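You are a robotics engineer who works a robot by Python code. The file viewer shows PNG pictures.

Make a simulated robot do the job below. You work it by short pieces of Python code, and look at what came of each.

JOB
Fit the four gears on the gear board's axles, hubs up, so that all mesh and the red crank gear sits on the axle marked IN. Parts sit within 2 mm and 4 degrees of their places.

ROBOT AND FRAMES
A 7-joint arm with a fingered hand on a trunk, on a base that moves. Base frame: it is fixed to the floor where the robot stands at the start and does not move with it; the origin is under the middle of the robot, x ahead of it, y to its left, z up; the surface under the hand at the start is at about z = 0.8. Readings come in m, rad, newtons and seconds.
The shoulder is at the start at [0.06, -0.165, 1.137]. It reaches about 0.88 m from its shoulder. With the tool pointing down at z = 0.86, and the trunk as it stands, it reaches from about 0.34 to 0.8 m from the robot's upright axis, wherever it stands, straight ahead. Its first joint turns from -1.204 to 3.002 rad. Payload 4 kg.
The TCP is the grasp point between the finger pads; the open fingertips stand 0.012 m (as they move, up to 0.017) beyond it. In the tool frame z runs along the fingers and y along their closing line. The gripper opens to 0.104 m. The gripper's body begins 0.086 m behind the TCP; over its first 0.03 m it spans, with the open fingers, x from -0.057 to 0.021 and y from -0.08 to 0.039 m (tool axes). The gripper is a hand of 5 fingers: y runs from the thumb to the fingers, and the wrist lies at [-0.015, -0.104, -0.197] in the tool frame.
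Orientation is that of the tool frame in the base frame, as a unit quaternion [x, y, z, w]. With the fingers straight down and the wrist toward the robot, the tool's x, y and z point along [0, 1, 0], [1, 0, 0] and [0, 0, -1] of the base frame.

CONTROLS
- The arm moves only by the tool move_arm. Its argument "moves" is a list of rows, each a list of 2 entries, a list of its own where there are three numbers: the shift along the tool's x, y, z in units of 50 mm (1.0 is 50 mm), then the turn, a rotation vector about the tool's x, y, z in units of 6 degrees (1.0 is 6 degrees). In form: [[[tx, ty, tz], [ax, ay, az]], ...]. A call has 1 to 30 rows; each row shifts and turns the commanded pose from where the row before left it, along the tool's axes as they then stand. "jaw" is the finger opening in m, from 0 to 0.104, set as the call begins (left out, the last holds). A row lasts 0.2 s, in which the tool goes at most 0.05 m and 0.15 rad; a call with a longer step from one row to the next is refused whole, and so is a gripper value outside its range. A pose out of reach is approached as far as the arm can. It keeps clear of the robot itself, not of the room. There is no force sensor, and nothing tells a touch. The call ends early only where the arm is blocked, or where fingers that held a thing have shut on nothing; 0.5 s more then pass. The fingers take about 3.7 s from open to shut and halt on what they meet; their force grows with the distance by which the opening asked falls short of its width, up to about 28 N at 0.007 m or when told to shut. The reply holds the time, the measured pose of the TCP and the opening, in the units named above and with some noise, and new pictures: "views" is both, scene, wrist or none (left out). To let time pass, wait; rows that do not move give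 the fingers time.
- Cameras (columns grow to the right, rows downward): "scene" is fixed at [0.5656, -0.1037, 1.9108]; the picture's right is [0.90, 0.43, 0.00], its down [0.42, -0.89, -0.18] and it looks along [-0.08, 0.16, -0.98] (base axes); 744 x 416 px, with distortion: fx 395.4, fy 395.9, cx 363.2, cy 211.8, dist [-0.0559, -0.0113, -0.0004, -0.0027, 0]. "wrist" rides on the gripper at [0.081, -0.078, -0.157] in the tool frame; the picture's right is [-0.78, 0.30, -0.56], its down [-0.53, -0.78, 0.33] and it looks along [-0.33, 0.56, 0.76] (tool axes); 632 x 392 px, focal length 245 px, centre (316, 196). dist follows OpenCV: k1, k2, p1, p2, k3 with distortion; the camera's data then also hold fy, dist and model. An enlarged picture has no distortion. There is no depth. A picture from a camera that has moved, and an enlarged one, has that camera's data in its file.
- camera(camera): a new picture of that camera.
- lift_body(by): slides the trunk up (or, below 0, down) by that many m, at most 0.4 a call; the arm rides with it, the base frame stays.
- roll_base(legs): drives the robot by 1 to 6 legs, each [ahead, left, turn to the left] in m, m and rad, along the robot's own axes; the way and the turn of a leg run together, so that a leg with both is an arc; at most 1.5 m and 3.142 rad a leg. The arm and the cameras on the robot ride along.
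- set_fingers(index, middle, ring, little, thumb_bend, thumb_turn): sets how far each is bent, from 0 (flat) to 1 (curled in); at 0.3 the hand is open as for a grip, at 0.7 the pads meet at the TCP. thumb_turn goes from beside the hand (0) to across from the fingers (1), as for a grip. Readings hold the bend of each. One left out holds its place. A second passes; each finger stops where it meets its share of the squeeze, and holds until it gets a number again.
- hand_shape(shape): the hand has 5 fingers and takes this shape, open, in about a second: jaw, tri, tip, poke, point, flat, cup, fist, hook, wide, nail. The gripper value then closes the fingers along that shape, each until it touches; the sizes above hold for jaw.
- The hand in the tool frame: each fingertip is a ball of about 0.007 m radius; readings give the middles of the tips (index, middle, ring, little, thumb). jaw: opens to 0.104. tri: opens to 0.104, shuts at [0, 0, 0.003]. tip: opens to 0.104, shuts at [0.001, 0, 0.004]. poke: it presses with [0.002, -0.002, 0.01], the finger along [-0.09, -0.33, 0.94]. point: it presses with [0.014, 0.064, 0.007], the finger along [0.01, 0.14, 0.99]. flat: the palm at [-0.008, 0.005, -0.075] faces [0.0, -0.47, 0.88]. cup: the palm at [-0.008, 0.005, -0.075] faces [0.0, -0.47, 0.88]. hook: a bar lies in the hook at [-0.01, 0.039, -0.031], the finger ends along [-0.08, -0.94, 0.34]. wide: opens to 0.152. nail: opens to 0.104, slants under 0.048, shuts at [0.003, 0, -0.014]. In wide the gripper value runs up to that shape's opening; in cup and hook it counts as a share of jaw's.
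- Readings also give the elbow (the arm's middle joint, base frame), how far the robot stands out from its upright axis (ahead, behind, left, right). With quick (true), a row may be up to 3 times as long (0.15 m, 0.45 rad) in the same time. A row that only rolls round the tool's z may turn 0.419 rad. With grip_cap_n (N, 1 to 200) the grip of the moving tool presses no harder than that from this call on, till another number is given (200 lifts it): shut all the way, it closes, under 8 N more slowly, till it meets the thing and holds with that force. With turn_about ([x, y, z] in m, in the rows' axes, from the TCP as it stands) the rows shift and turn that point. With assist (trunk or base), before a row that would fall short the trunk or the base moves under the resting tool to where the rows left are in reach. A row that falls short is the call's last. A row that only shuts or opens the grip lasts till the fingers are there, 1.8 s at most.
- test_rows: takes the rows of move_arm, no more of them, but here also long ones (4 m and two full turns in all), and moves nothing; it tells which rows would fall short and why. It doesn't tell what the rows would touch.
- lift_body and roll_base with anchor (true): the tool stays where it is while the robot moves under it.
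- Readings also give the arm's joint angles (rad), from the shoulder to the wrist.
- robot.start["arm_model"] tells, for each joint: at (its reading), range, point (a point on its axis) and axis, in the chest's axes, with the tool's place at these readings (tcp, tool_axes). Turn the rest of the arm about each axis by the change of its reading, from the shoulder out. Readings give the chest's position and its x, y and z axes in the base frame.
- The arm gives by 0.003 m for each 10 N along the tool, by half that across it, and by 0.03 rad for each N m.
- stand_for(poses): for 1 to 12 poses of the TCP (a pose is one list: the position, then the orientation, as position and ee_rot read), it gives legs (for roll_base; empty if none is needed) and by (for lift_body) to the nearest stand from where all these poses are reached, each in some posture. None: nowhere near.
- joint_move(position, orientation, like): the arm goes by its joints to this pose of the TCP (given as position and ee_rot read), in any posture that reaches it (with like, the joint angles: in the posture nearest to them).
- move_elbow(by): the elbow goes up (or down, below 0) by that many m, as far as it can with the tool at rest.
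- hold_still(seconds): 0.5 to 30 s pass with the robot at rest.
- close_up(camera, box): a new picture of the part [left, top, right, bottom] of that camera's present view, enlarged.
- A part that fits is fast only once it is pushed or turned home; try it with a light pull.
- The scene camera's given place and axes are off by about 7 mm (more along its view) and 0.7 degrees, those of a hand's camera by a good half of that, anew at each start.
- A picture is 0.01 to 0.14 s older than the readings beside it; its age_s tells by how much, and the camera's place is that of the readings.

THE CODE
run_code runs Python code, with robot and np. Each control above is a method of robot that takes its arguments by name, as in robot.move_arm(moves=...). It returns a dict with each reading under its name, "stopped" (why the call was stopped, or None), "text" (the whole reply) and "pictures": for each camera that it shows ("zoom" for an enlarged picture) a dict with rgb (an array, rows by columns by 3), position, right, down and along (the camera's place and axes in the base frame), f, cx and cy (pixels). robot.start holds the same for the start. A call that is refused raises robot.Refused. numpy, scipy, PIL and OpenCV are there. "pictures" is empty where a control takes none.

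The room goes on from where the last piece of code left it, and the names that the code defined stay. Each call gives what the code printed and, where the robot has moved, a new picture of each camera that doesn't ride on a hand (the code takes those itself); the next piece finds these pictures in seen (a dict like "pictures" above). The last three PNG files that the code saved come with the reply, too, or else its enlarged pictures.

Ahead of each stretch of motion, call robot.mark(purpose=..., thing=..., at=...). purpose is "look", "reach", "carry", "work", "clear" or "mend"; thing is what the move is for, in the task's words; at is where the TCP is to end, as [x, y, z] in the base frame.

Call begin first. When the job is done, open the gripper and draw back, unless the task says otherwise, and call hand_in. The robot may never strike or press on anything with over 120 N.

Request:
begin()

```text
The code runs in /workdir/runs/start0.
t: 0.0
position: [0.5222, 0.006, 1.1266]
ee_rot: [0.707, 0.707, 0.0, 0.0]
opening: 0.1038
shape: jaw
bend: [0.3, 0.3, 0.3, 0.3, 0.3, 0.97]
fingertips: [[0.0057, 0.059, 0.0029], [-0.0115, 0.0584, 0.0045], [-0.0276, 0.0587, 0.0001], [-0.0429, 0.0571, -0.0194], [0.0003, -0.0585, 0.0015]]
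joint angles: [1.712, 0.447, -1.152, 1.847, -1.972, 1.854, -1.897]
elbow: [0.3731, -0.2963, 1.1888]
trunk travel left (down, up): [-0.632, 0.278]
robot x, y, heading: [-0.0018, -0.0009, -0.003]
stands out: [0.598, 0.24, 0.24, 0.369]
chest position: [0.003, -0.0025, 1.1374]
chest axes: [[1.0, 0.0, -0.0028], [0.0, 1.0, 0.0017], [0.0028, -0.0017, 1.0]]
at 0 s; pictures: scene
```

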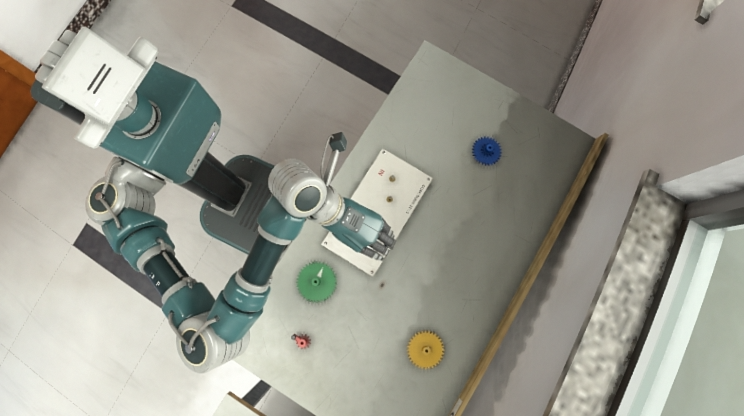

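```python
from PIL import Image
import cv2
print(robot.start.keys())
print(robot.start['arm_model'])
print({k:(v if k!='rgb' else v.shape) for k,v in robot.start['pictures']['scene'].items()})
def save(p,name,s=1):
    im=Image.fromarray(np.asarray(p['rgb']).astype(np.uint8))
    if s!=1: im=im.resize((int(im.width*s),int(im.height*s)),Image.LANCZOS)
    im.save(name)
r=robot.close_up(camera='scene',box=[310,140,450,285])
print(r['text'])
zb=r['pictures']['zoom']; print({k:(v if k!='rgb' else v.shape) for k,v in zb.items()})
save(zb,'a.png')
r=robot.camera(camera='wrist'); w0=r['pictures']['wrist']; print({k:(v if k!='rgb' else v.shape) for k,v in w0.items()})
save(w0,'b.png',2)
```

```text
dict_keys(['stopped', 'text', 't', 'position', 'ee_rot', 'opening', 'shape', 'bend', 'fingertips', 'joint angles', 'elbow', 'trunk travel left (down, up)', 'robot x, y, heading', 'stands out', 'chest position', 'chest axes', 'pictures', 'arm_model'])
{'at': [1.71199, 0.4475, -1.15122, 1.84726, -1.97275, 1.85284, -1.897], 'range': [[-1.15192, 2.96706], [-0.40143, 2.56563], [-2.56563, 2.56563], [0.03491, 2.51327], [-2.86234, 2.86234], [-2.00713, 2.00713], [-3.00197, 3.00197]], 'point': [[0.0568, -0.0931, 0.0002], [0.0568, -0.1631, 0.0003], [0.1478, -0.2072, 0.0136], [0.3668, -0.2936, 0.0538], [0.3936, -0.2042, 0.1003], [0.4102, -0.006, 0.1886], [0.4435, -0.0061, 0.1448]], 'axis': [[0.0, -1.0, 0.0017], [0.1436, -0.0017, -0.9896], [0.8922, -0.4325, 0.1302], [-0.3056, -0.3658, 0.8791], [0.0764, 0.9109, 0.4055], [-0.7539, 0.3189, -0.5744], [0.6055, -0.002, -0.7958]], 'slides': [False, False, False, False, False, False, False], 'tcp': [0.5156, 0.0085, -0.0082], 'tool_axes': [[-0.0001, 1.0, -0.0026], [1.0, 0.0001, 0.0046], [0.0046, -0.0026, -1.0]]}
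{'position': array([ 0.5656, -0.1037,  1.9108]), 'right': array([0.9043, 0.427 , 0.    ]), 'down': array([ 0.42  , -0.8894, -0.1806]), 'along': array([-0.0771,  0.1633, -0.9836]), 'f': 395.4, 'cx': 363.2, 'cy': 211.8, 'fy': 395.9, 'dist': array([-0.0559, -0.0113, -0.0004, -0.0027,  0.    ]), 'model': 'radial', 'age_s': 0.131, 'rgb': (416, 744, 3)}
2.86 times; it has an f, cx and cy of its own
{'position': array([ 0.5656, -0.1037,  1.9108]), 'right': array([0.9043, 0.427 , 0.    ]), 'down': array([ 0.42  , -0.8894, -0.1806]), 'along': array([-0.0771,  0.1633, -0.9836]), 'f': 1131.5, 'cx': 323.1, 'cy': 206.2, 'age_s': 0.131, 'rgb': (417, 744, 3)}
{'position': array([0.4445, 0.0852, 1.2828]), 'right': array([ 0.2975, -0.7759,  0.5563]), 'down': array([-0.7775, -0.535 , -0.3304]), 'along': array([ 0.5541, -0.3343, -0.7625]), 'f': 245.2, 'cx': 316.0, 'cy': 196.0, 'age_s': 0.126, 'rgb': (392, 632, 3)}
at 0 s; pictures: a.png, b.png
```

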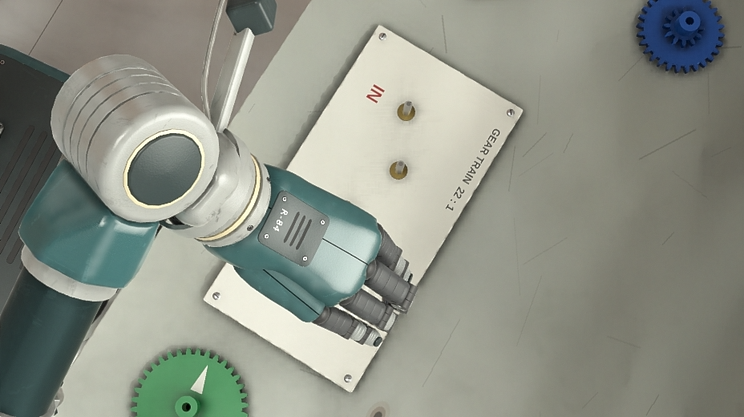

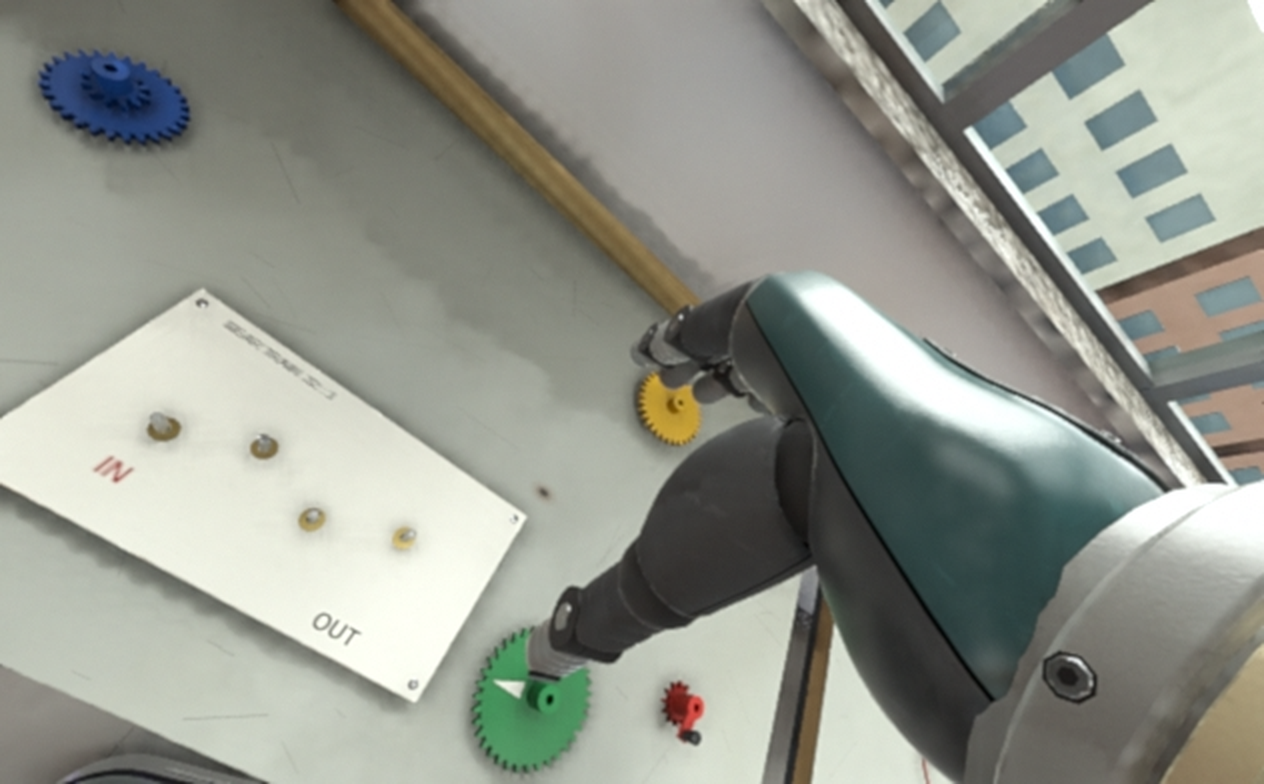

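```python
def zoom(cam,cx,cy,h,w=None):
    W,H=(744,416) if cam=='scene' else (632,392)
    if w is None: w=h*W/H
    r=robot.close_up(camera=cam,box=[int(round(max(0,cx-w/2))),int(round(max(0,cy-h/2))),int(round(min(W,cx+w/2))),int(round(min(H,cy+h/2)))])
    return r['pictures']['zoom']
Z={}
for n,(x,y) in dict(blue=(486,150),green=(317,282),red=(301,341),yellow=(426,349)).items():
    Z[n]=zoom('scene',x,y,52)
    print(n,Z[n]['rgb'].shape,Z[n]['f'],Z[n]['cx'],Z[n]['cy'])
def mont(ps,name,cols=2,s=1):
    ims=[np.asarray(p['rgb'] if isinstance(p,dict) else p).astype(np.uint8) for p in ps]
    h=max(i.shape[0] for i in ims); w=max(i.shape[1] for i in ims)
    rows=(len(ims)+cols-1)//cols
    M=np.zeros((rows*h,cols*w,3),np.uint8)
    for k,i in enumerate(ims):
        M[(k//cols)*h:(k//cols)*h+i.shape[0],(k%cols)*w:(k%cols)*w+i.shape[1]]=i
    save({'rgb':M},name,s)
mont(list(Z.values()),'a.png')
ZW={}
for n,(x,y) in dict(blue=(60,49),green=(266,349),red=(342,355),yellow=(335,203)).items():
    ZW[n]=zoom('wrist',x,y,74 if n!='red' and n!='yellow' else 50)
mont(list(ZW.values()),'b.png')
```

```text
blue (417, 744, 3) 3095.4 -602.6 697.5
green (417, 744, 3) 3115.3 737.2 -346.4
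red (417, 744, 3) 3078.9 860.6 -805.8
yellow (417, 744, 3) 3041.0 -120.0 -858.7
at 0 s; pictures: a.png, b.png
```

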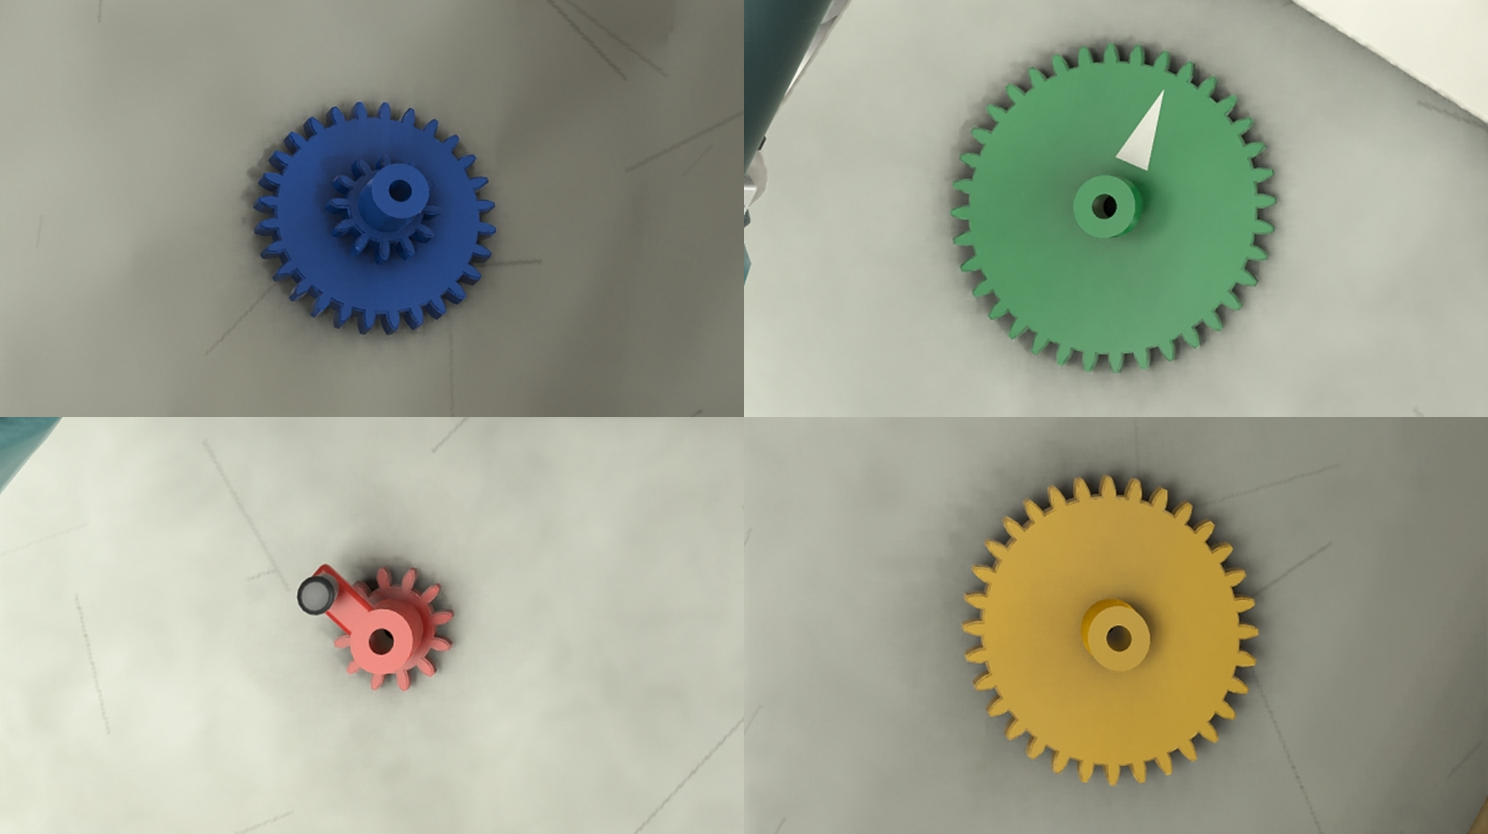

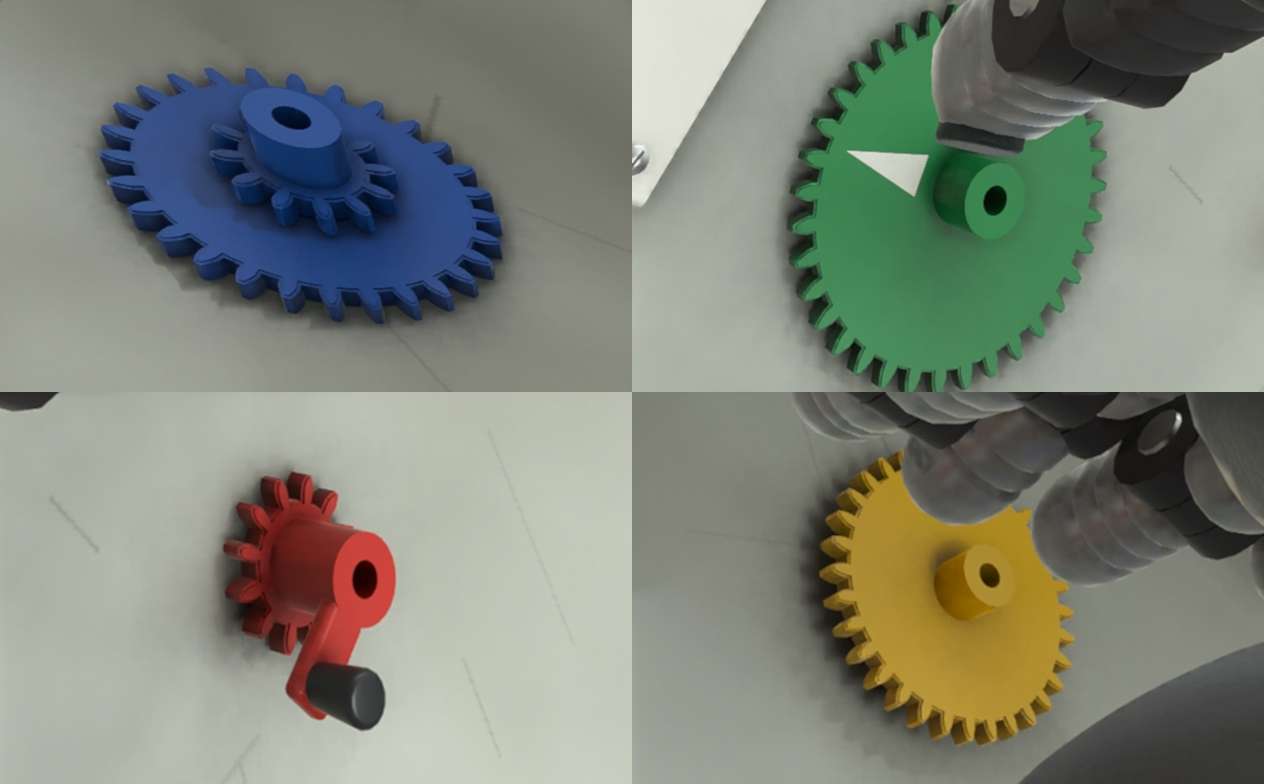

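```python
ZA={}
for n,(x,y) in dict(a1=(82,212),a2=(132,222),a3=(156,259),a4=(203,268)).items():
    ZA[n]=zoom('wrist',x,y,50)
mont(list(ZA.values()),'a.png')
Z['ax']=zoom('scene',390,186,60)
save(Z['ax'],'b.png',2)
for k in ['a1']: print({k:(v if k!='rgb' else v.shape) for k,v in ZA[k].items()})
print({k:(v if k!='rgb' else v.shape) for k,v in Z['ax'].items()})
```

```text
{'position': array([0.4445, 0.0852, 1.2828]), 'right': array([ 0.2975, -0.7759,  0.5563]), 'down': array([-0.7775, -0.535 , -0.3304]), 'along': array([ 0.5541, -0.3343, -0.7625]), 'f': 1922.3, 'cx': 2150.6, 'cy': 70.6, 'age_s': 0.126, 'rgb': (392, 632, 3)}
{'position': array([ 0.5656, -0.1037,  1.9108]), 'right': array([0.9043, 0.427 , 0.    ]), 'down': array([ 0.42  , -0.8894, -0.1806]), 'along': array([-0.0771,  0.1633, -0.9836]), 'f': 2713.5, 'cx': 186.5, 'cy': 386.2, 'age_s': 0.131, 'rgb': (417, 744, 3)}
at 0 s; pictures: a.png, b.png
```

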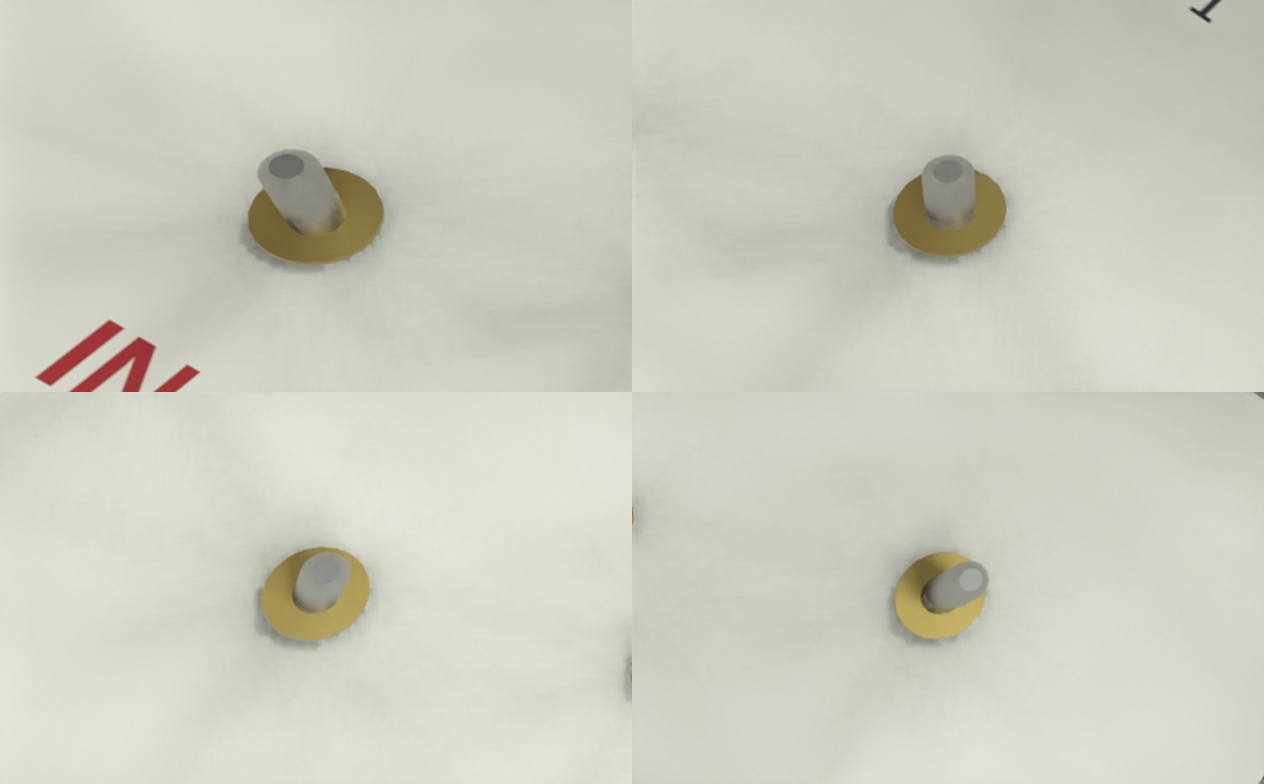

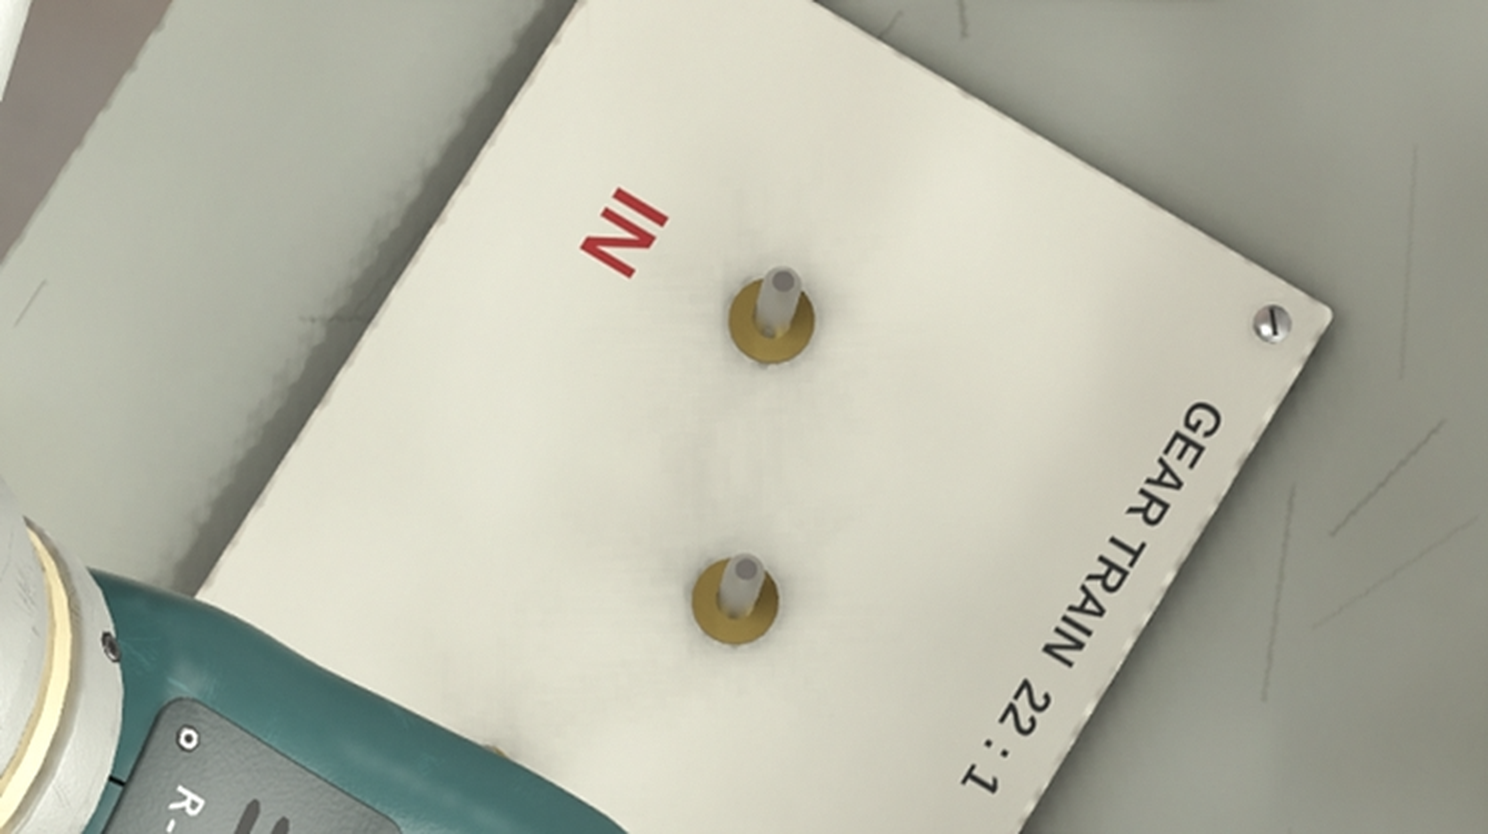

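```python
from scipy.spatial.transform import Rotation as Rot
from scipy.optimize import least_squares
np.set_printoptions(precision=4,suppress=True,linewidth=160)
def camR(p):
    M=np.stack([p['right'],p['down'],p['along']],1).astype(float)
    u,s,vt=np.linalg.svd(M); return u@vt
def ray(p,u,v):
    d=camR(p)@np.array([(u-p['cx'])/p['f'],(v-p['cy'])/p['f'],1.0]); return np.array(p['position'],float),d/np.linalg.norm(d)
def onz(p,u,v,z):
    o,d=ray(p,u,v); return o+d*(z-o[2])/d[2]
def proj(p,X):
    c=(np.atleast_2d(X)-p['position'])@camR(p); return np.stack([p['cx']+p['f']*c[:,0]/c[:,2],p['cy']+p['f']*c[:,1]/c[:,2]],1)
def tri(obs):
    A=np.zeros((3,3));b=np.zeros(3);rs=[]
    for p,u,v in obs:
        o,d=ray(p,u,v);P=np.eye(3)-np.outer(d,d);A+=P;b+=P@o;rs.append((o,P))
    X=np.linalg.solve(A,b); return X,[round(1000*np.linalg.norm(P@(X-o)),1) for o,P in rs]
print('blue',tri([(Z['blue'],400,190.5),(ZW['blue'],291,118)]))
print('green',tri([(Z['green'],1104.5-744,206.5),(ZW['green'],995-632,200)]))
print('red',tri([(Z['red'],381,641-417),(ZW['red'],364.5,579-392)]))
print('knob',tri([(Z['red'],315,595-417),(ZW['red'],366,699-392)]))
print('yellow',tri([(Z['yellow'],1119-744,638-417),(ZW['yellow'],989.5-632,575-392)]))
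print('a1 top',tri([(Z['ax'],783/2,281/2),(ZA['a1'],286,166)]))
print('a1 base',tri([(Z['ax'],772/2,320/2),(ZA['a1'],316,215)]))
print('a2 top',tri([(Z['ax'],746/2,569/2),(ZA['a2'],948-632,171)]))
print('a2 base',tri([(Z['ax'],735/2,600/2),(ZA['a2'],950-632,212)]))
for z in [0.80,0.81,0.82]:
    A=[onz(ZA['a1'],316,215,z),onz(ZA['a2'],318,212,z),onz(ZA['a3'],316,593-392,z),onz(ZA['a4'],940-632,595-392,z)]
    print(np.array(A),[np.linalg.norm(A[i]-A[i+1]) for i in range(3)])
```

```text
blue (array([0.7256, 0.3943, 0.8594]), [np.float64(5.1), np.float64(5.1)])
green (array([ 0.4484, -0.1525,  0.817 ]), [np.float64(3.5), np.float64(3.5)])
red (array([ 0.4882, -0.3114,  0.8258]), [np.float64(3.3), np.float64(3.3)])
knob (array([ 0.4627, -0.3047,  0.8424]), [np.float64(3.0), np.float64(3.0)])
yellow (array([ 0.7949, -0.1842,  0.8351]), [np.float64(6.3), np.float64(6.3)])
a1 top (array([0.5149, 0.1996, 0.8736]), [np.float64(6.9), np.float64(6.9)])
a1 base (array([0.5151, 0.2005, 0.8412]), [np.float64(7.0), np.float64(7.0)])
a2 top (array([0.5342, 0.1485, 0.8521]), [np.float64(7.4), np.float64(7.4)])
a2 base (array([0.5341, 0.1488, 0.8203]), [np.float64(7.3), np.float64(7.3)])
[[0.522  0.2193 0.8   ]
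 [0.5406 0.159  0.8   ]
 [0.5075 0.0984 0.8   ]
 [0.5241 0.028  0.8   ]] [np.float64(0.06305721651036486), np.float64(0.0689894337683079), np.float64(0.07231227379033378)]
[[0.5204 0.2165 0.81  ]
 [0.5386 0.1575 0.81  ]
 [0.5062 0.0982 0.81  ]
 [0.5224 0.0292 0.81  ]] [np.float64(0.06175114326035729), np.float64(0.0675604894069096), np.float64(0.07081450507056711)]
[[0.5188 0.2137 0.82  ]
 [0.5366 0.1559 0.82  ]
 [0.5049 0.0979 0.82  ]
 [0.5208 0.0304 0.82  ]] [np.float64(0.06044507001034976), np.float64(0.06613154504551139), np.float64(0.0693167363508005)]
at 0 s; pictures: none, as the robot has not moved
```

```python
from scipy import ndimage as ndi
def cmask(rgb,col):
    a=np.asarray(rgb).astype(float); R,G,B=a[...,0],a[...,1],a[...,2]; s=R+G+B+15
    if col=='blue': return (B-R)/s
    if col=='green': return (G-R)/s
    if col=='red': return (R-G)/s
    if col=='yellow': return (R-B)/s
def sample(img,uv): return ndi.map_coordinates(img,[uv[:,1]-0.5,uv[:,0]-0.5],order=1,mode='nearest')
for n,(u,v,z) in dict(blue=(377,215,.81),green=(1113-744,208,.81),yellow=(1111-744,630-417,.82),red=(393,628-417,.81)).items():
    p=Z[n]; m=cmask(p['rgb'],n); c=onz(p,u,v,z)
    th=np.linspace(0,2*np.pi,720,endpoint=False)
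    out=[]
    for r in np.arange(0.012,0.066,0.001):
        P=c+np.stack([r*np.cos(th),r*np.sin(th),0*th],1)
        s=sample(m,proj(p,P)); F=np.abs(np.fft.rfft(s-s.mean()))/360
        k=6+np.argmax(F[6:60])
        if F[k]>0.02: out.append((round(r*1000),int(k),round(float(F[k]),2)))
    print(n,c,out)
for i in range(3):
    r=robot.camera(camera='wrist'); print(r.keys(), r['text'], r['pictures']['wrist']['position'], r['pictures']['wrist']['right'])
```

```text
blue [0.7311 0.3999 0.81  ] [(12, 8, 0.03), (13, 12, 0.03), (14, 11, 0.04), (15, 12, 0.04), (16, 11, 0.06), (17, 11, 0.07), (18, 11, 0.05), (19, 11, 0.04), (20, 13, 0.02), (38, 28, 0.05), (39, 28, 0.12), (40, 28, 0.15), (41, 28, 0.17), (42, 28, 0.18), (43, 28, 0.16), (44, 28, 0.12), (45, 29, 0.04), (46, 30, 0.02)]
green [ 0.4472 -0.153   0.81  ] [(50, 36, 0.03), (51, 36, 0.07), (52, 36, 0.09), (53, 36, 0.09), (54, 36, 0.09), (55, 36, 0.08), (56, 36, 0.06)]
yellow [ 0.7903 -0.1889  0.82  ] [(44, 32, 0.04), (45, 32, 0.11), (46, 32, 0.13), (47, 32, 0.14), (48, 32, 0.15), (49, 32, 0.14), (50, 32, 0.11), (51, 32, 0.03)]
red [ 0.4857 -0.3097  0.81  ] [(15, 12, 0.04), (16, 12, 0.06), (17, 12, 0.07), (18, 12, 0.08), (19, 12, 0.08), (20, 12, 0.06), (21, 6, 0.03), (22, 6, 0.03), (23, 14, 0.02)]
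dict_keys(['stopped', 'text', 'taken', 'pictures']) taken [0.4445 0.0852 1.2828] [ 0.2975 -0.7759  0.5563]
dict_keys(['stopped', 'text', 'taken', 'pictures']) taken [0.4445 0.0852 1.2828] [ 0.2975 -0.7759  0.5563]
dict_keys(['stopped', 'text', 'taken', 'pictures']) taken [0.4445 0.0852 1.2828] [ 0.2975 -0.7759  0.5563]
at 0 s; pictures: none, as the robot has not moved
```

```python
def rectify(p,c,hx,hy,res,img=None):
    # picture up = +x, picture left = +y
    xs=np.arange(hx,-hx-1e-9,-res); ys=np.arange(hy,-hy-1e-9,-res)
    X,Y=np.meshgrid(xs,ys,indexing='ij')
    P=np.stack([X.ravel()+c[0],Y.ravel()+c[1],np.full(X.size,c[2])],1)
    uv=proj(p,P).reshape(X.shape+(2,)).astype(np.float32)-0.5
    return cv2.remap(np.asarray(p['rgb'] if img is None else img),uv[...,0],uv[...,1],cv2.INTER_CUBIC)
wb=robot.close_up(camera='wrist',box=[0,135,300,360])['pictures']['zoom']
a=rectify(wb,[0.52,0.11,0.82],0.11,0.19,0.0003); b=rectify(zb,[0.52,0.11,0.82],0.11,0.19,0.0003)
mont([a,b],'a.png',1)
f1=zoom('wrist',335,175,66); f2=zoom('wrist',285,318,66)
f3=zoom('scene',375,240,66); f4=zoom('scene',338,150,66)
mont([f1,f2,f3,f4],'b.png')
```

```text
at 0 s; pictures: a.png, b.png
```

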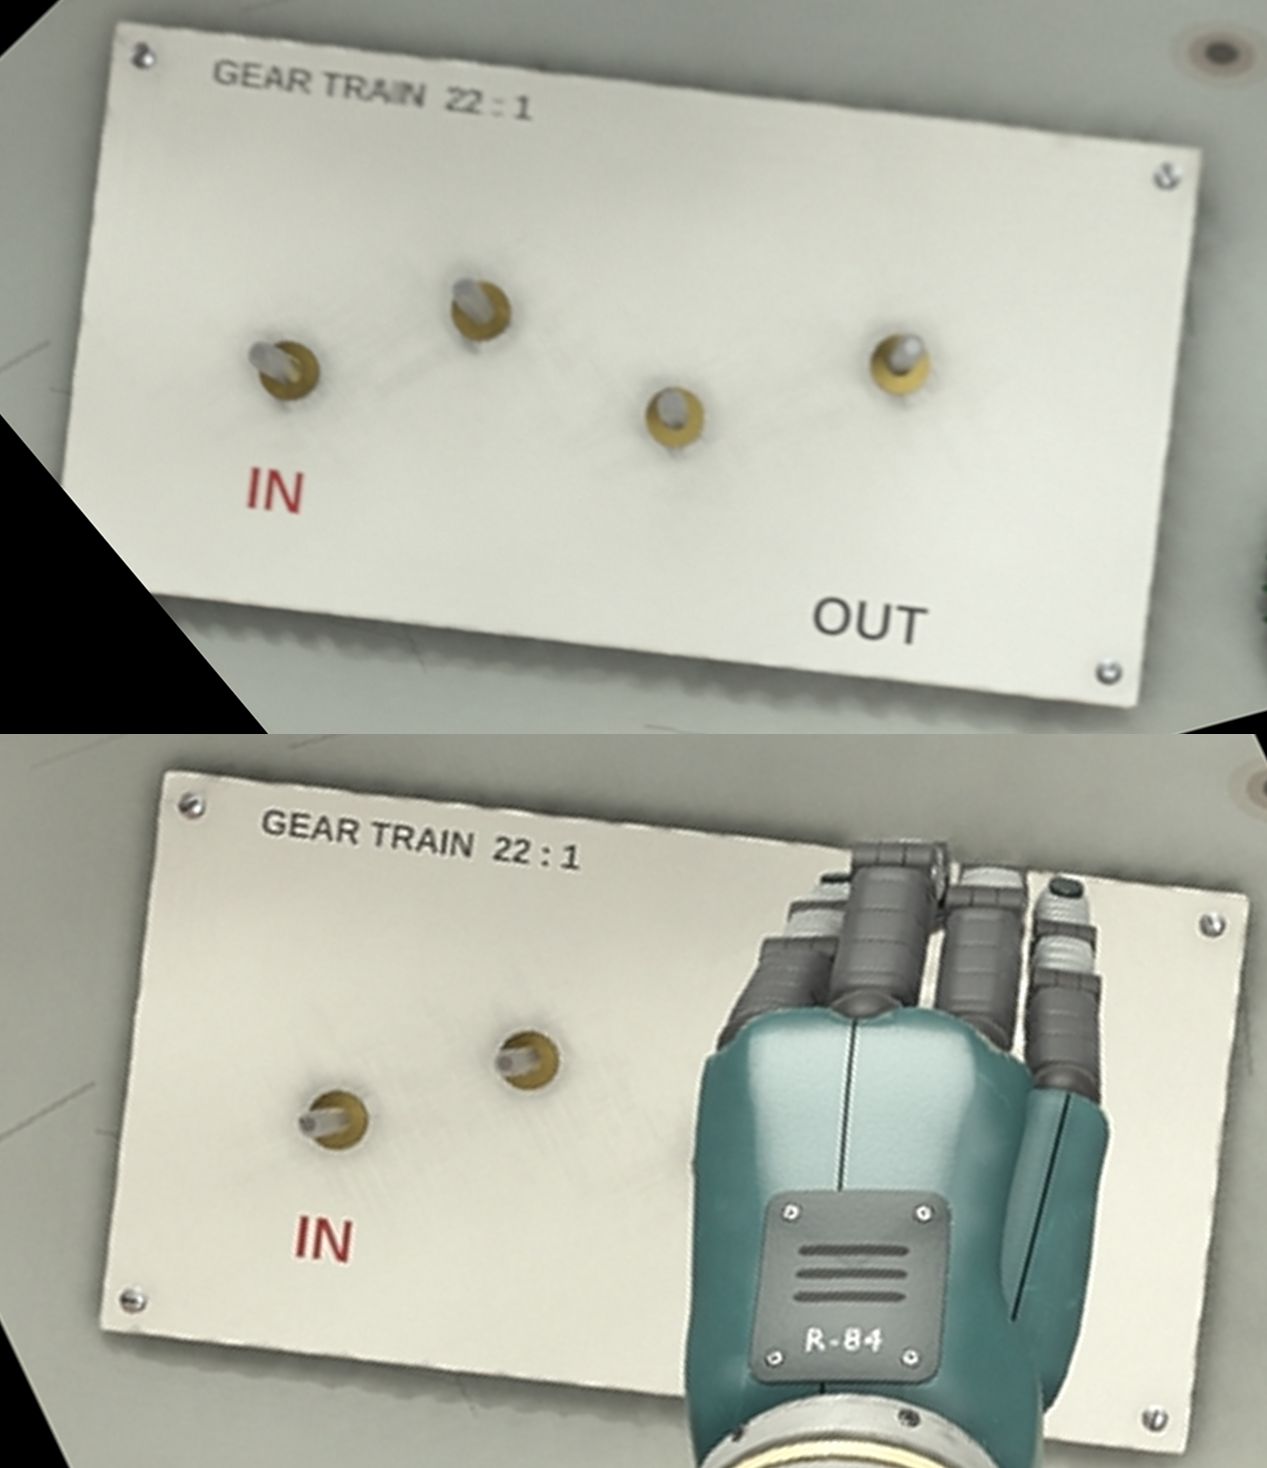

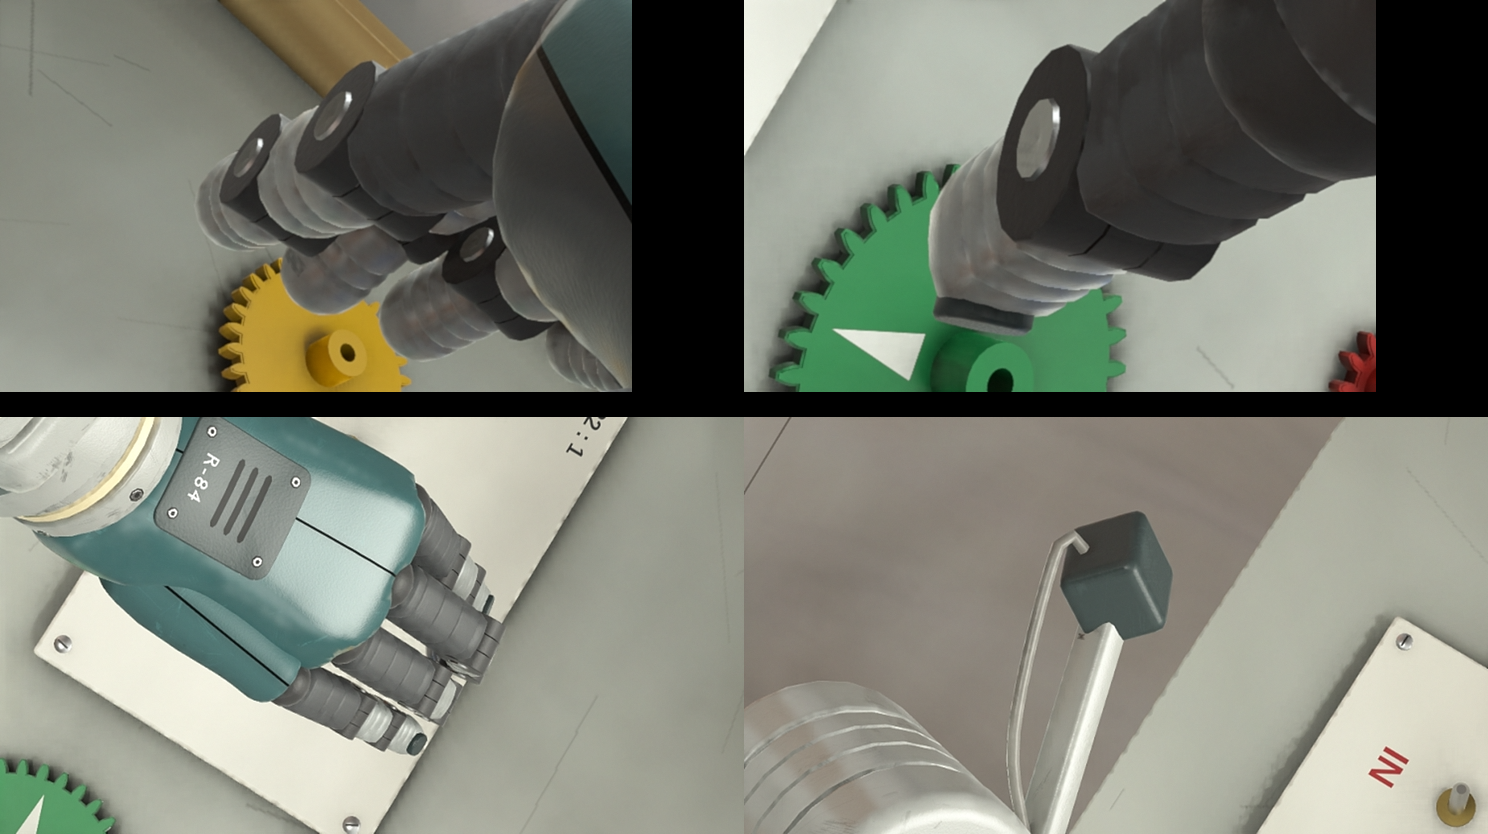

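```python
print(robot.start['position'],robot.start['ee_rot'])
S0=robot.start['pictures']['scene']
def proj_full(p,X):
    c=(np.atleast_2d(X)-p['position'])@camR(p); x=c[:,0]/c[:,2]; y=c[:,1]/c[:,2]
    if 'dist' in p:
        k1,k2,p1,p2,k3=p['dist']; r2=x*x+y*y; q=1+k1*r2+k2*r2*r2
        x,y=x*q+2*p1*x*y+p2*(r2+2*x*x),y*q+p1*(r2+2*y*y)+2*p2*x*y
    return np.stack([p['cx']+p['f']*x,p['cy']+p.get('fy',p['f'])*y],1)
g=rectify(Z['green'],[0.4472-0.045,-0.153,0.81],0.018,0.03,0.00005)
y=rectify(Z['red'],[0.4857,-0.3097,0.81],0.024,0.03,0.00005)
mont([g,y],'a.png',1,0.8)
p=zoom('wrist',60,55,40); p2=zoom('wrist',342,355,36)
mont([p,p2],'b.png',1,2)
```

```text
[0.5222, 0.006, 1.1266] [0.707, 0.707, 0.0, 0.0]
at 0 s; pictures: a.png, b.png
```

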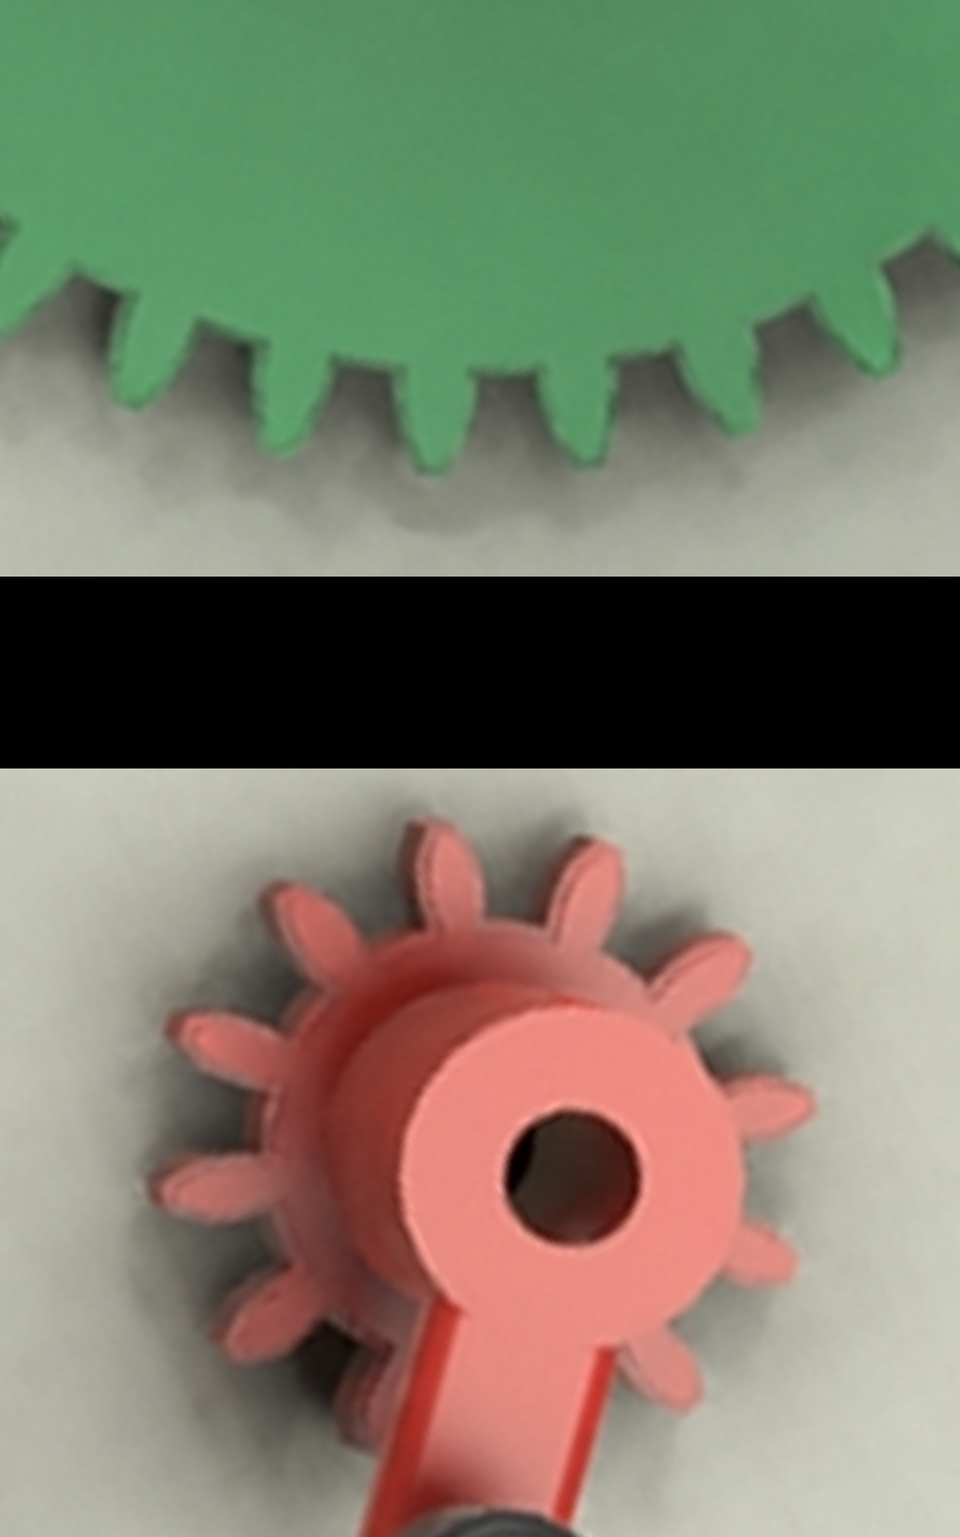

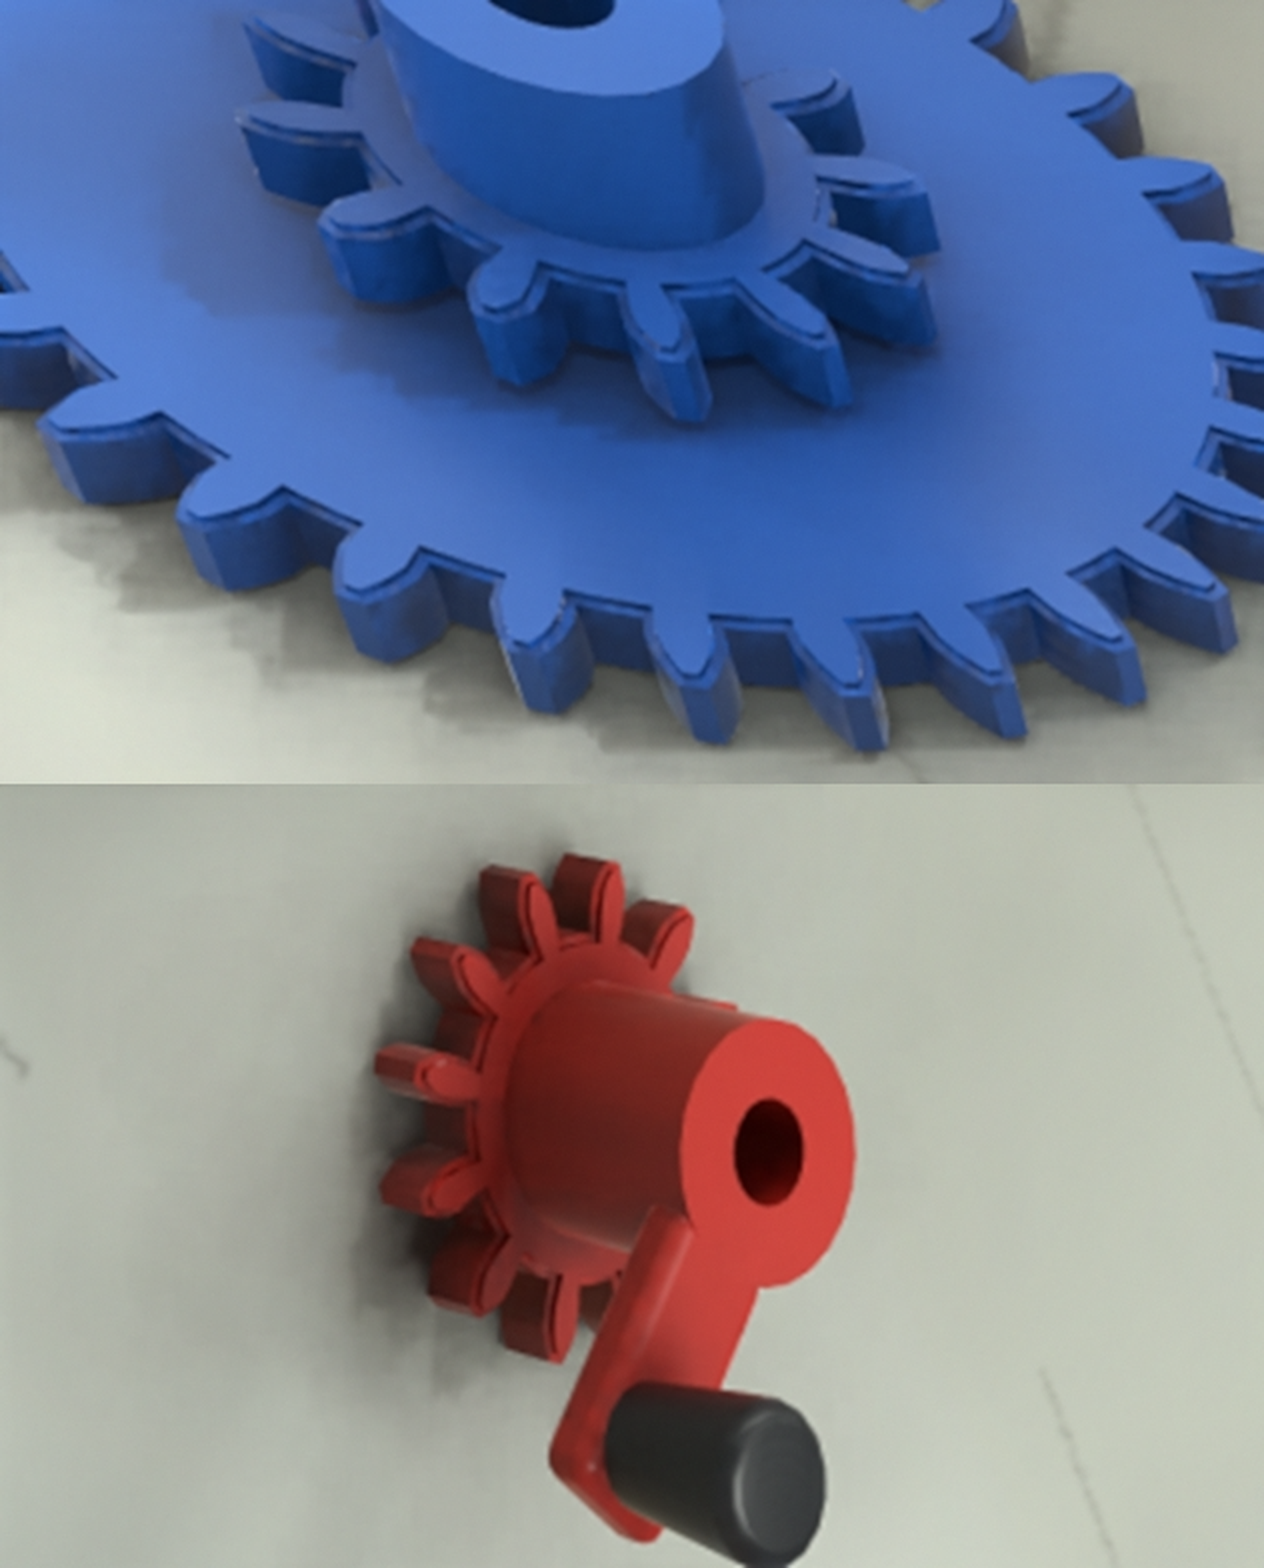

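```python
def profile(N,bl=0.6e-3,add=3e-3,ded=3.75e-3,m=3e-3,n=7):
    r=N*m/2; a=np.radians(20); rb=r*np.cos(a); inv=lambda x:np.tan(x)-x
    h0=(np.pi*m/2-bl)/2/r+inv(a)
    rs=np.linspace(max(rb,r-ded),r+add,n); hs=h0-inv(np.arccos(np.clip(rb/rs,0,1)))
    if r-ded<rb: rs=np.r_[r-ded,rs]; hs=np.r_[h0,hs]
    P=[]
    for k in range(N):
        t=2*np.pi*k/N
        P+=[(q,t-h) for q,h in zip(rs,hs)]+[(q,t+h) for q,h in zip(rs[::-1],hs[::-1])]+[(r-ded,t+np.pi/N)]
    P=np.array(P); return np.stack([P[:,0]*np.cos(P[:,1]),P[:,0]*np.sin(P[:,1])],1)
SDF={}
def mk_sdf(N,**kw):
    res=5e-5; H=int((N*1.5e-3+0.02)/res); im=np.zeros((2*H+1,2*H+1),np.uint8)
    P=profile(N,**kw); cv2.fillPoly(im,[np.round((P/res+H)*16).astype(np.int32)],1,shift=4)
    d=(cv2.distanceTransform(1-im,cv2.DIST_L2,0)-cv2.distanceTransform(im,cv2.DIST_L2,0))*res
    SDF[N]=(cv2.GaussianBlur(d,(0,0),1.5),res,H,P)
for N in (10,12,28,32,36): mk_sdf(N)
def sdf2(N,xy):
    d,res,H,_=SDF[N]; return ndi.map_coordinates(d,[xy[...,1]/res+H,xy[...,0]/res+H],order=1,mode='nearest',output=np.float64)
# gear frame: origin at the middle of the top face of its main wheel
NT=dict(red=12,blue=28,yellow=32,green=36); THK=0.008
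def rays(p,uv):
    d=np.stack([(uv[:,0]-p['cx'])/p['f'],(uv[:,1]-p['cy'])/p['f'],np.ones(len(uv))],1)@camR(p).T
    return np.array(p['position'],float),d
def sil_res(p,uv,N,c,R,thk=None,K=17):
    thk=THK if thk is None else thk
    o,d=rays(p,uv); o=(o-c)@R; d=d@R
    zs=np.linspace(-thk+0.0004,-0.0004,K)
    t=(zs[None,:]-o[2])/d[:,2:3]; xy=o[:2]+t[...,None]*d[:,None,:2]
    return sdf2(N,xy).min(1)
def chroma(rgb,col):
    a=cv2.GaussianBlur(np.asarray(rgb).astype(np.float32),(0,0),0.7); R,G,B=a[...,0],a[...,1],a[...,2]
    if col=='blue': return B-R*0.95
    if col=='green': return G-(R*0.7+B*0.3)*1.04
    if col=='red': return R-G
    if col=='yellow': return R-B*1.08
def edges(p,col,thr=None):
    rgb=np.asarray(p['rgb']); m=cmask(cv2.GaussianBlur(rgb.astype(np.float32),(0,0),0.8),col)
    thr=thr or dict(blue=0.13,green=0.09,red=0.11,yellow=0.17)[col]
    b=(m>thr).astype(np.uint8); b=cv2.morphologyEx(b,cv2.MORPH_OPEN,np.ones((3,3),np.uint8))
    cs,_=cv2.findContours(b,cv2.RETR_EXTERNAL,cv2.CHAIN_APPROX_NONE)
    cs=[c[:,0,:] for c in cs if len(c)>60]
    if not cs: return np.zeros((0,2))
    P=np.vstack(cs); H,W=b.shape; P=P[(P[:,0]>4)&(P[:,1]>4)&(P[:,0]<W-5)&(P[:,1]<H-5)]
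    bs=cv2.GaussianBlur(b.astype(np.float32),(0,0),1.5); gy,gx=np.gradient(bs)
    n=-np.stack([gx[P[:,1],P[:,0]],gy[P[:,1],P[:,0]]],1); n/=np.linalg.norm(n,axis=1,keepdims=True)+1e-9
    ch=chroma(rgb,col); s=np.linspace(-2.5,3.5,25); Q=P[:,None,:]+0.5+s[None,:,None]*n[:,None,:]
    v=sample(ch,Q.reshape(-1,2)).reshape(len(P),-1); g=np.maximum(-np.diff(v,axis=1),0)**2
    sm=(g*(s[1:]+s[:-1])/2).sum(1)/(g.sum(1)+1e-9); ok=(v[:,0]-v[:,-1])>10
    return (P+0.5+sm[:,None]*n)[ok]
def Rz(a): return Rot.from_rotvec([0,0,a]).as_matrix()
def gR(x): return Rot.from_rotvec([x[4],x[5],0]).as_matrix()@Rz(x[3])
def fit_gear(views,col,x0,free=(0,1,2,3),search=True,ex=False,gate=0.004,verbose=True):
    # x: c(3), theta, tiltx, tilty, offset, thickness
    N=NT[col]; x=np.r_[np.array(x0,float),np.zeros(8)][:8]
    if len(x0)<8: x[7]=THK; x[6]=OFF
    V=[(p,e) for p,e in views]
    def res(x,V): return np.concatenate([sil_res(p,e,N,x[:3],gR(x),x[7])-x[6] for p,e in V])*1000
    def run(x,V,fr,sc):
        fr=list(fr)
        def f(y):
            z=x.copy(); z[fr]+=y*1e-3; return res(z,V)
        def jac(y): return np.stack([(f(y+0.03*e)-f(y-0.03*e))/0.06 for e in np.eye(len(fr))],1)
        s=least_squares(f,np.zeros(len(fr)),jac=jac,loss='cauchy',f_scale=sc,max_nfev=30,x_scale='jac'); z=x.copy(); z[fr]+=s.x*1e-3; return z,s
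    if search:
        Vs=[(p,e[::max(1,len(e)//250)]) for p,e in V]; best=None
        for k in range(4):
            z=x.copy(); z[3]+=2*np.pi/N*(k-1)/4
            z,s=run(z,Vs,[i for i in free if i in(0,1,3)],1.5); z,s=run(z,Vs,[i for i in free if i<6],0.5)
            if best is None or s.cost<best[0]: best=(s.cost,z)
        x=best[1]
    x,s=run(x,V,free,0.3)
    n0=sum(len(e) for p,e in V)
    V=[(p,e[np.abs(res(x,[(p,e)]))<0.5]) for p,e in V]
    x,s=run(x,V,free,0.12); r=res(x,V)
    if verbose: print(col,'c',x[:3].round(5),'th %.2f tilt %.2f %.2f off %.3f thk %.2f | rms %.3f n %d/%d'%(*np.degrees(x[3:6]),x[6]*1e3,x[7]*1e3,r.std(),len(r),n0))
    return x
OFF=0
def draw_gear(p,col,x,s=2,extra=()):
    im=cv2.resize(np.asarray(p['rgb']).astype(np.uint8),None,fx=s,fy=s,interpolation=cv2.INTER_CUBIC); P=SDF[NT[col]][3]
    def pl(Q,c): cv2.polylines(im,[np.round((proj(p,Q@gR(x).T+x[:3])*s-0.5)*16).astype(np.int32)],True,c,1,cv2.LINE_AA,4)
    pl(np.c_[P,np.full(len(P),-0.0004)],(255,0,255))
    t=np.linspace(0,2*np.pi,60)
    for r,z in extra: pl(np.stack([r*np.cos(t),r*np.sin(t),z+0*t],1),(0,255,255))
    return im
G0=dict(blue=[0.7311,0.3999,0.81,0],green=[0.4472,-0.153,0.81,0],yellow=[0.7903,-0.1889,0.82,0],red=[0.4857,-0.3097,0.81,0])
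XS={};XW={}
for n in G0:
    XS[n]=fit_gear([(Z[n],edges(Z[n],n))],n,G0[n],free=(0,1,2,3,6,7) if n=='blue' else (0,1,2,3,6))
    x0=XS[n][:4]+np.array([0.004,0.014,0,0])
    XW[n]=fit_gear([(ZW[n],edges(ZW[n],n))],n,x0,free=(0,1,2,3,6,7))
mont([draw_gear(ZW[n],n,XW[n],1) for n in G0],'a.png'); mont([draw_gear(Z[n],n,XS[n],1) for n in G0],'b.png')
```

```text
blue c [0.7313 0.4008 0.8092] th 4.78 tilt 0.00 0.00 off -0.532 thk 8.76 | rms 0.201 n 932/1107
blue c [0.7377 0.4146 0.8132] th 4.85 tilt 0.00 0.00 off -0.277 thk 7.71 | rms 0.162 n 1263/1306
green c [ 0.4474 -0.1524  0.8148] th 7.44 tilt 0.00 0.00 off -0.466 thk 8.00 | rms 0.167 n 1589/1615
green c [ 0.4513 -0.1385  0.8165] th 7.30 tilt 0.00 0.00 off -0.288 thk 2.76 | rms 0.212 n 1050/1540
yellow c [ 0.7915 -0.1894  0.8156] th 2.01 tilt 0.00 0.00 off -0.302 thk 8.00 | rms 0.181 n 1410/1463
yellow c [ 0.7999 -0.1802  0.8176] th 2.02 tilt 0.00 0.00 off 0.280 thk 7.00 | rms 0.166 n 785/1003
red c [ 0.4867 -0.3086  0.8216] th 8.43 tilt 0.00 0.00 off -0.483 thk 8.00 | rms 0.193 n 412/571
red c [ 0.4754 -0.1978  0.9452] th 17.96 tilt 0.00 0.00 off -1.952 thk 11.10 | rms 0.177 n 414/778
at 0 s; pictures: a.png, b.png
```

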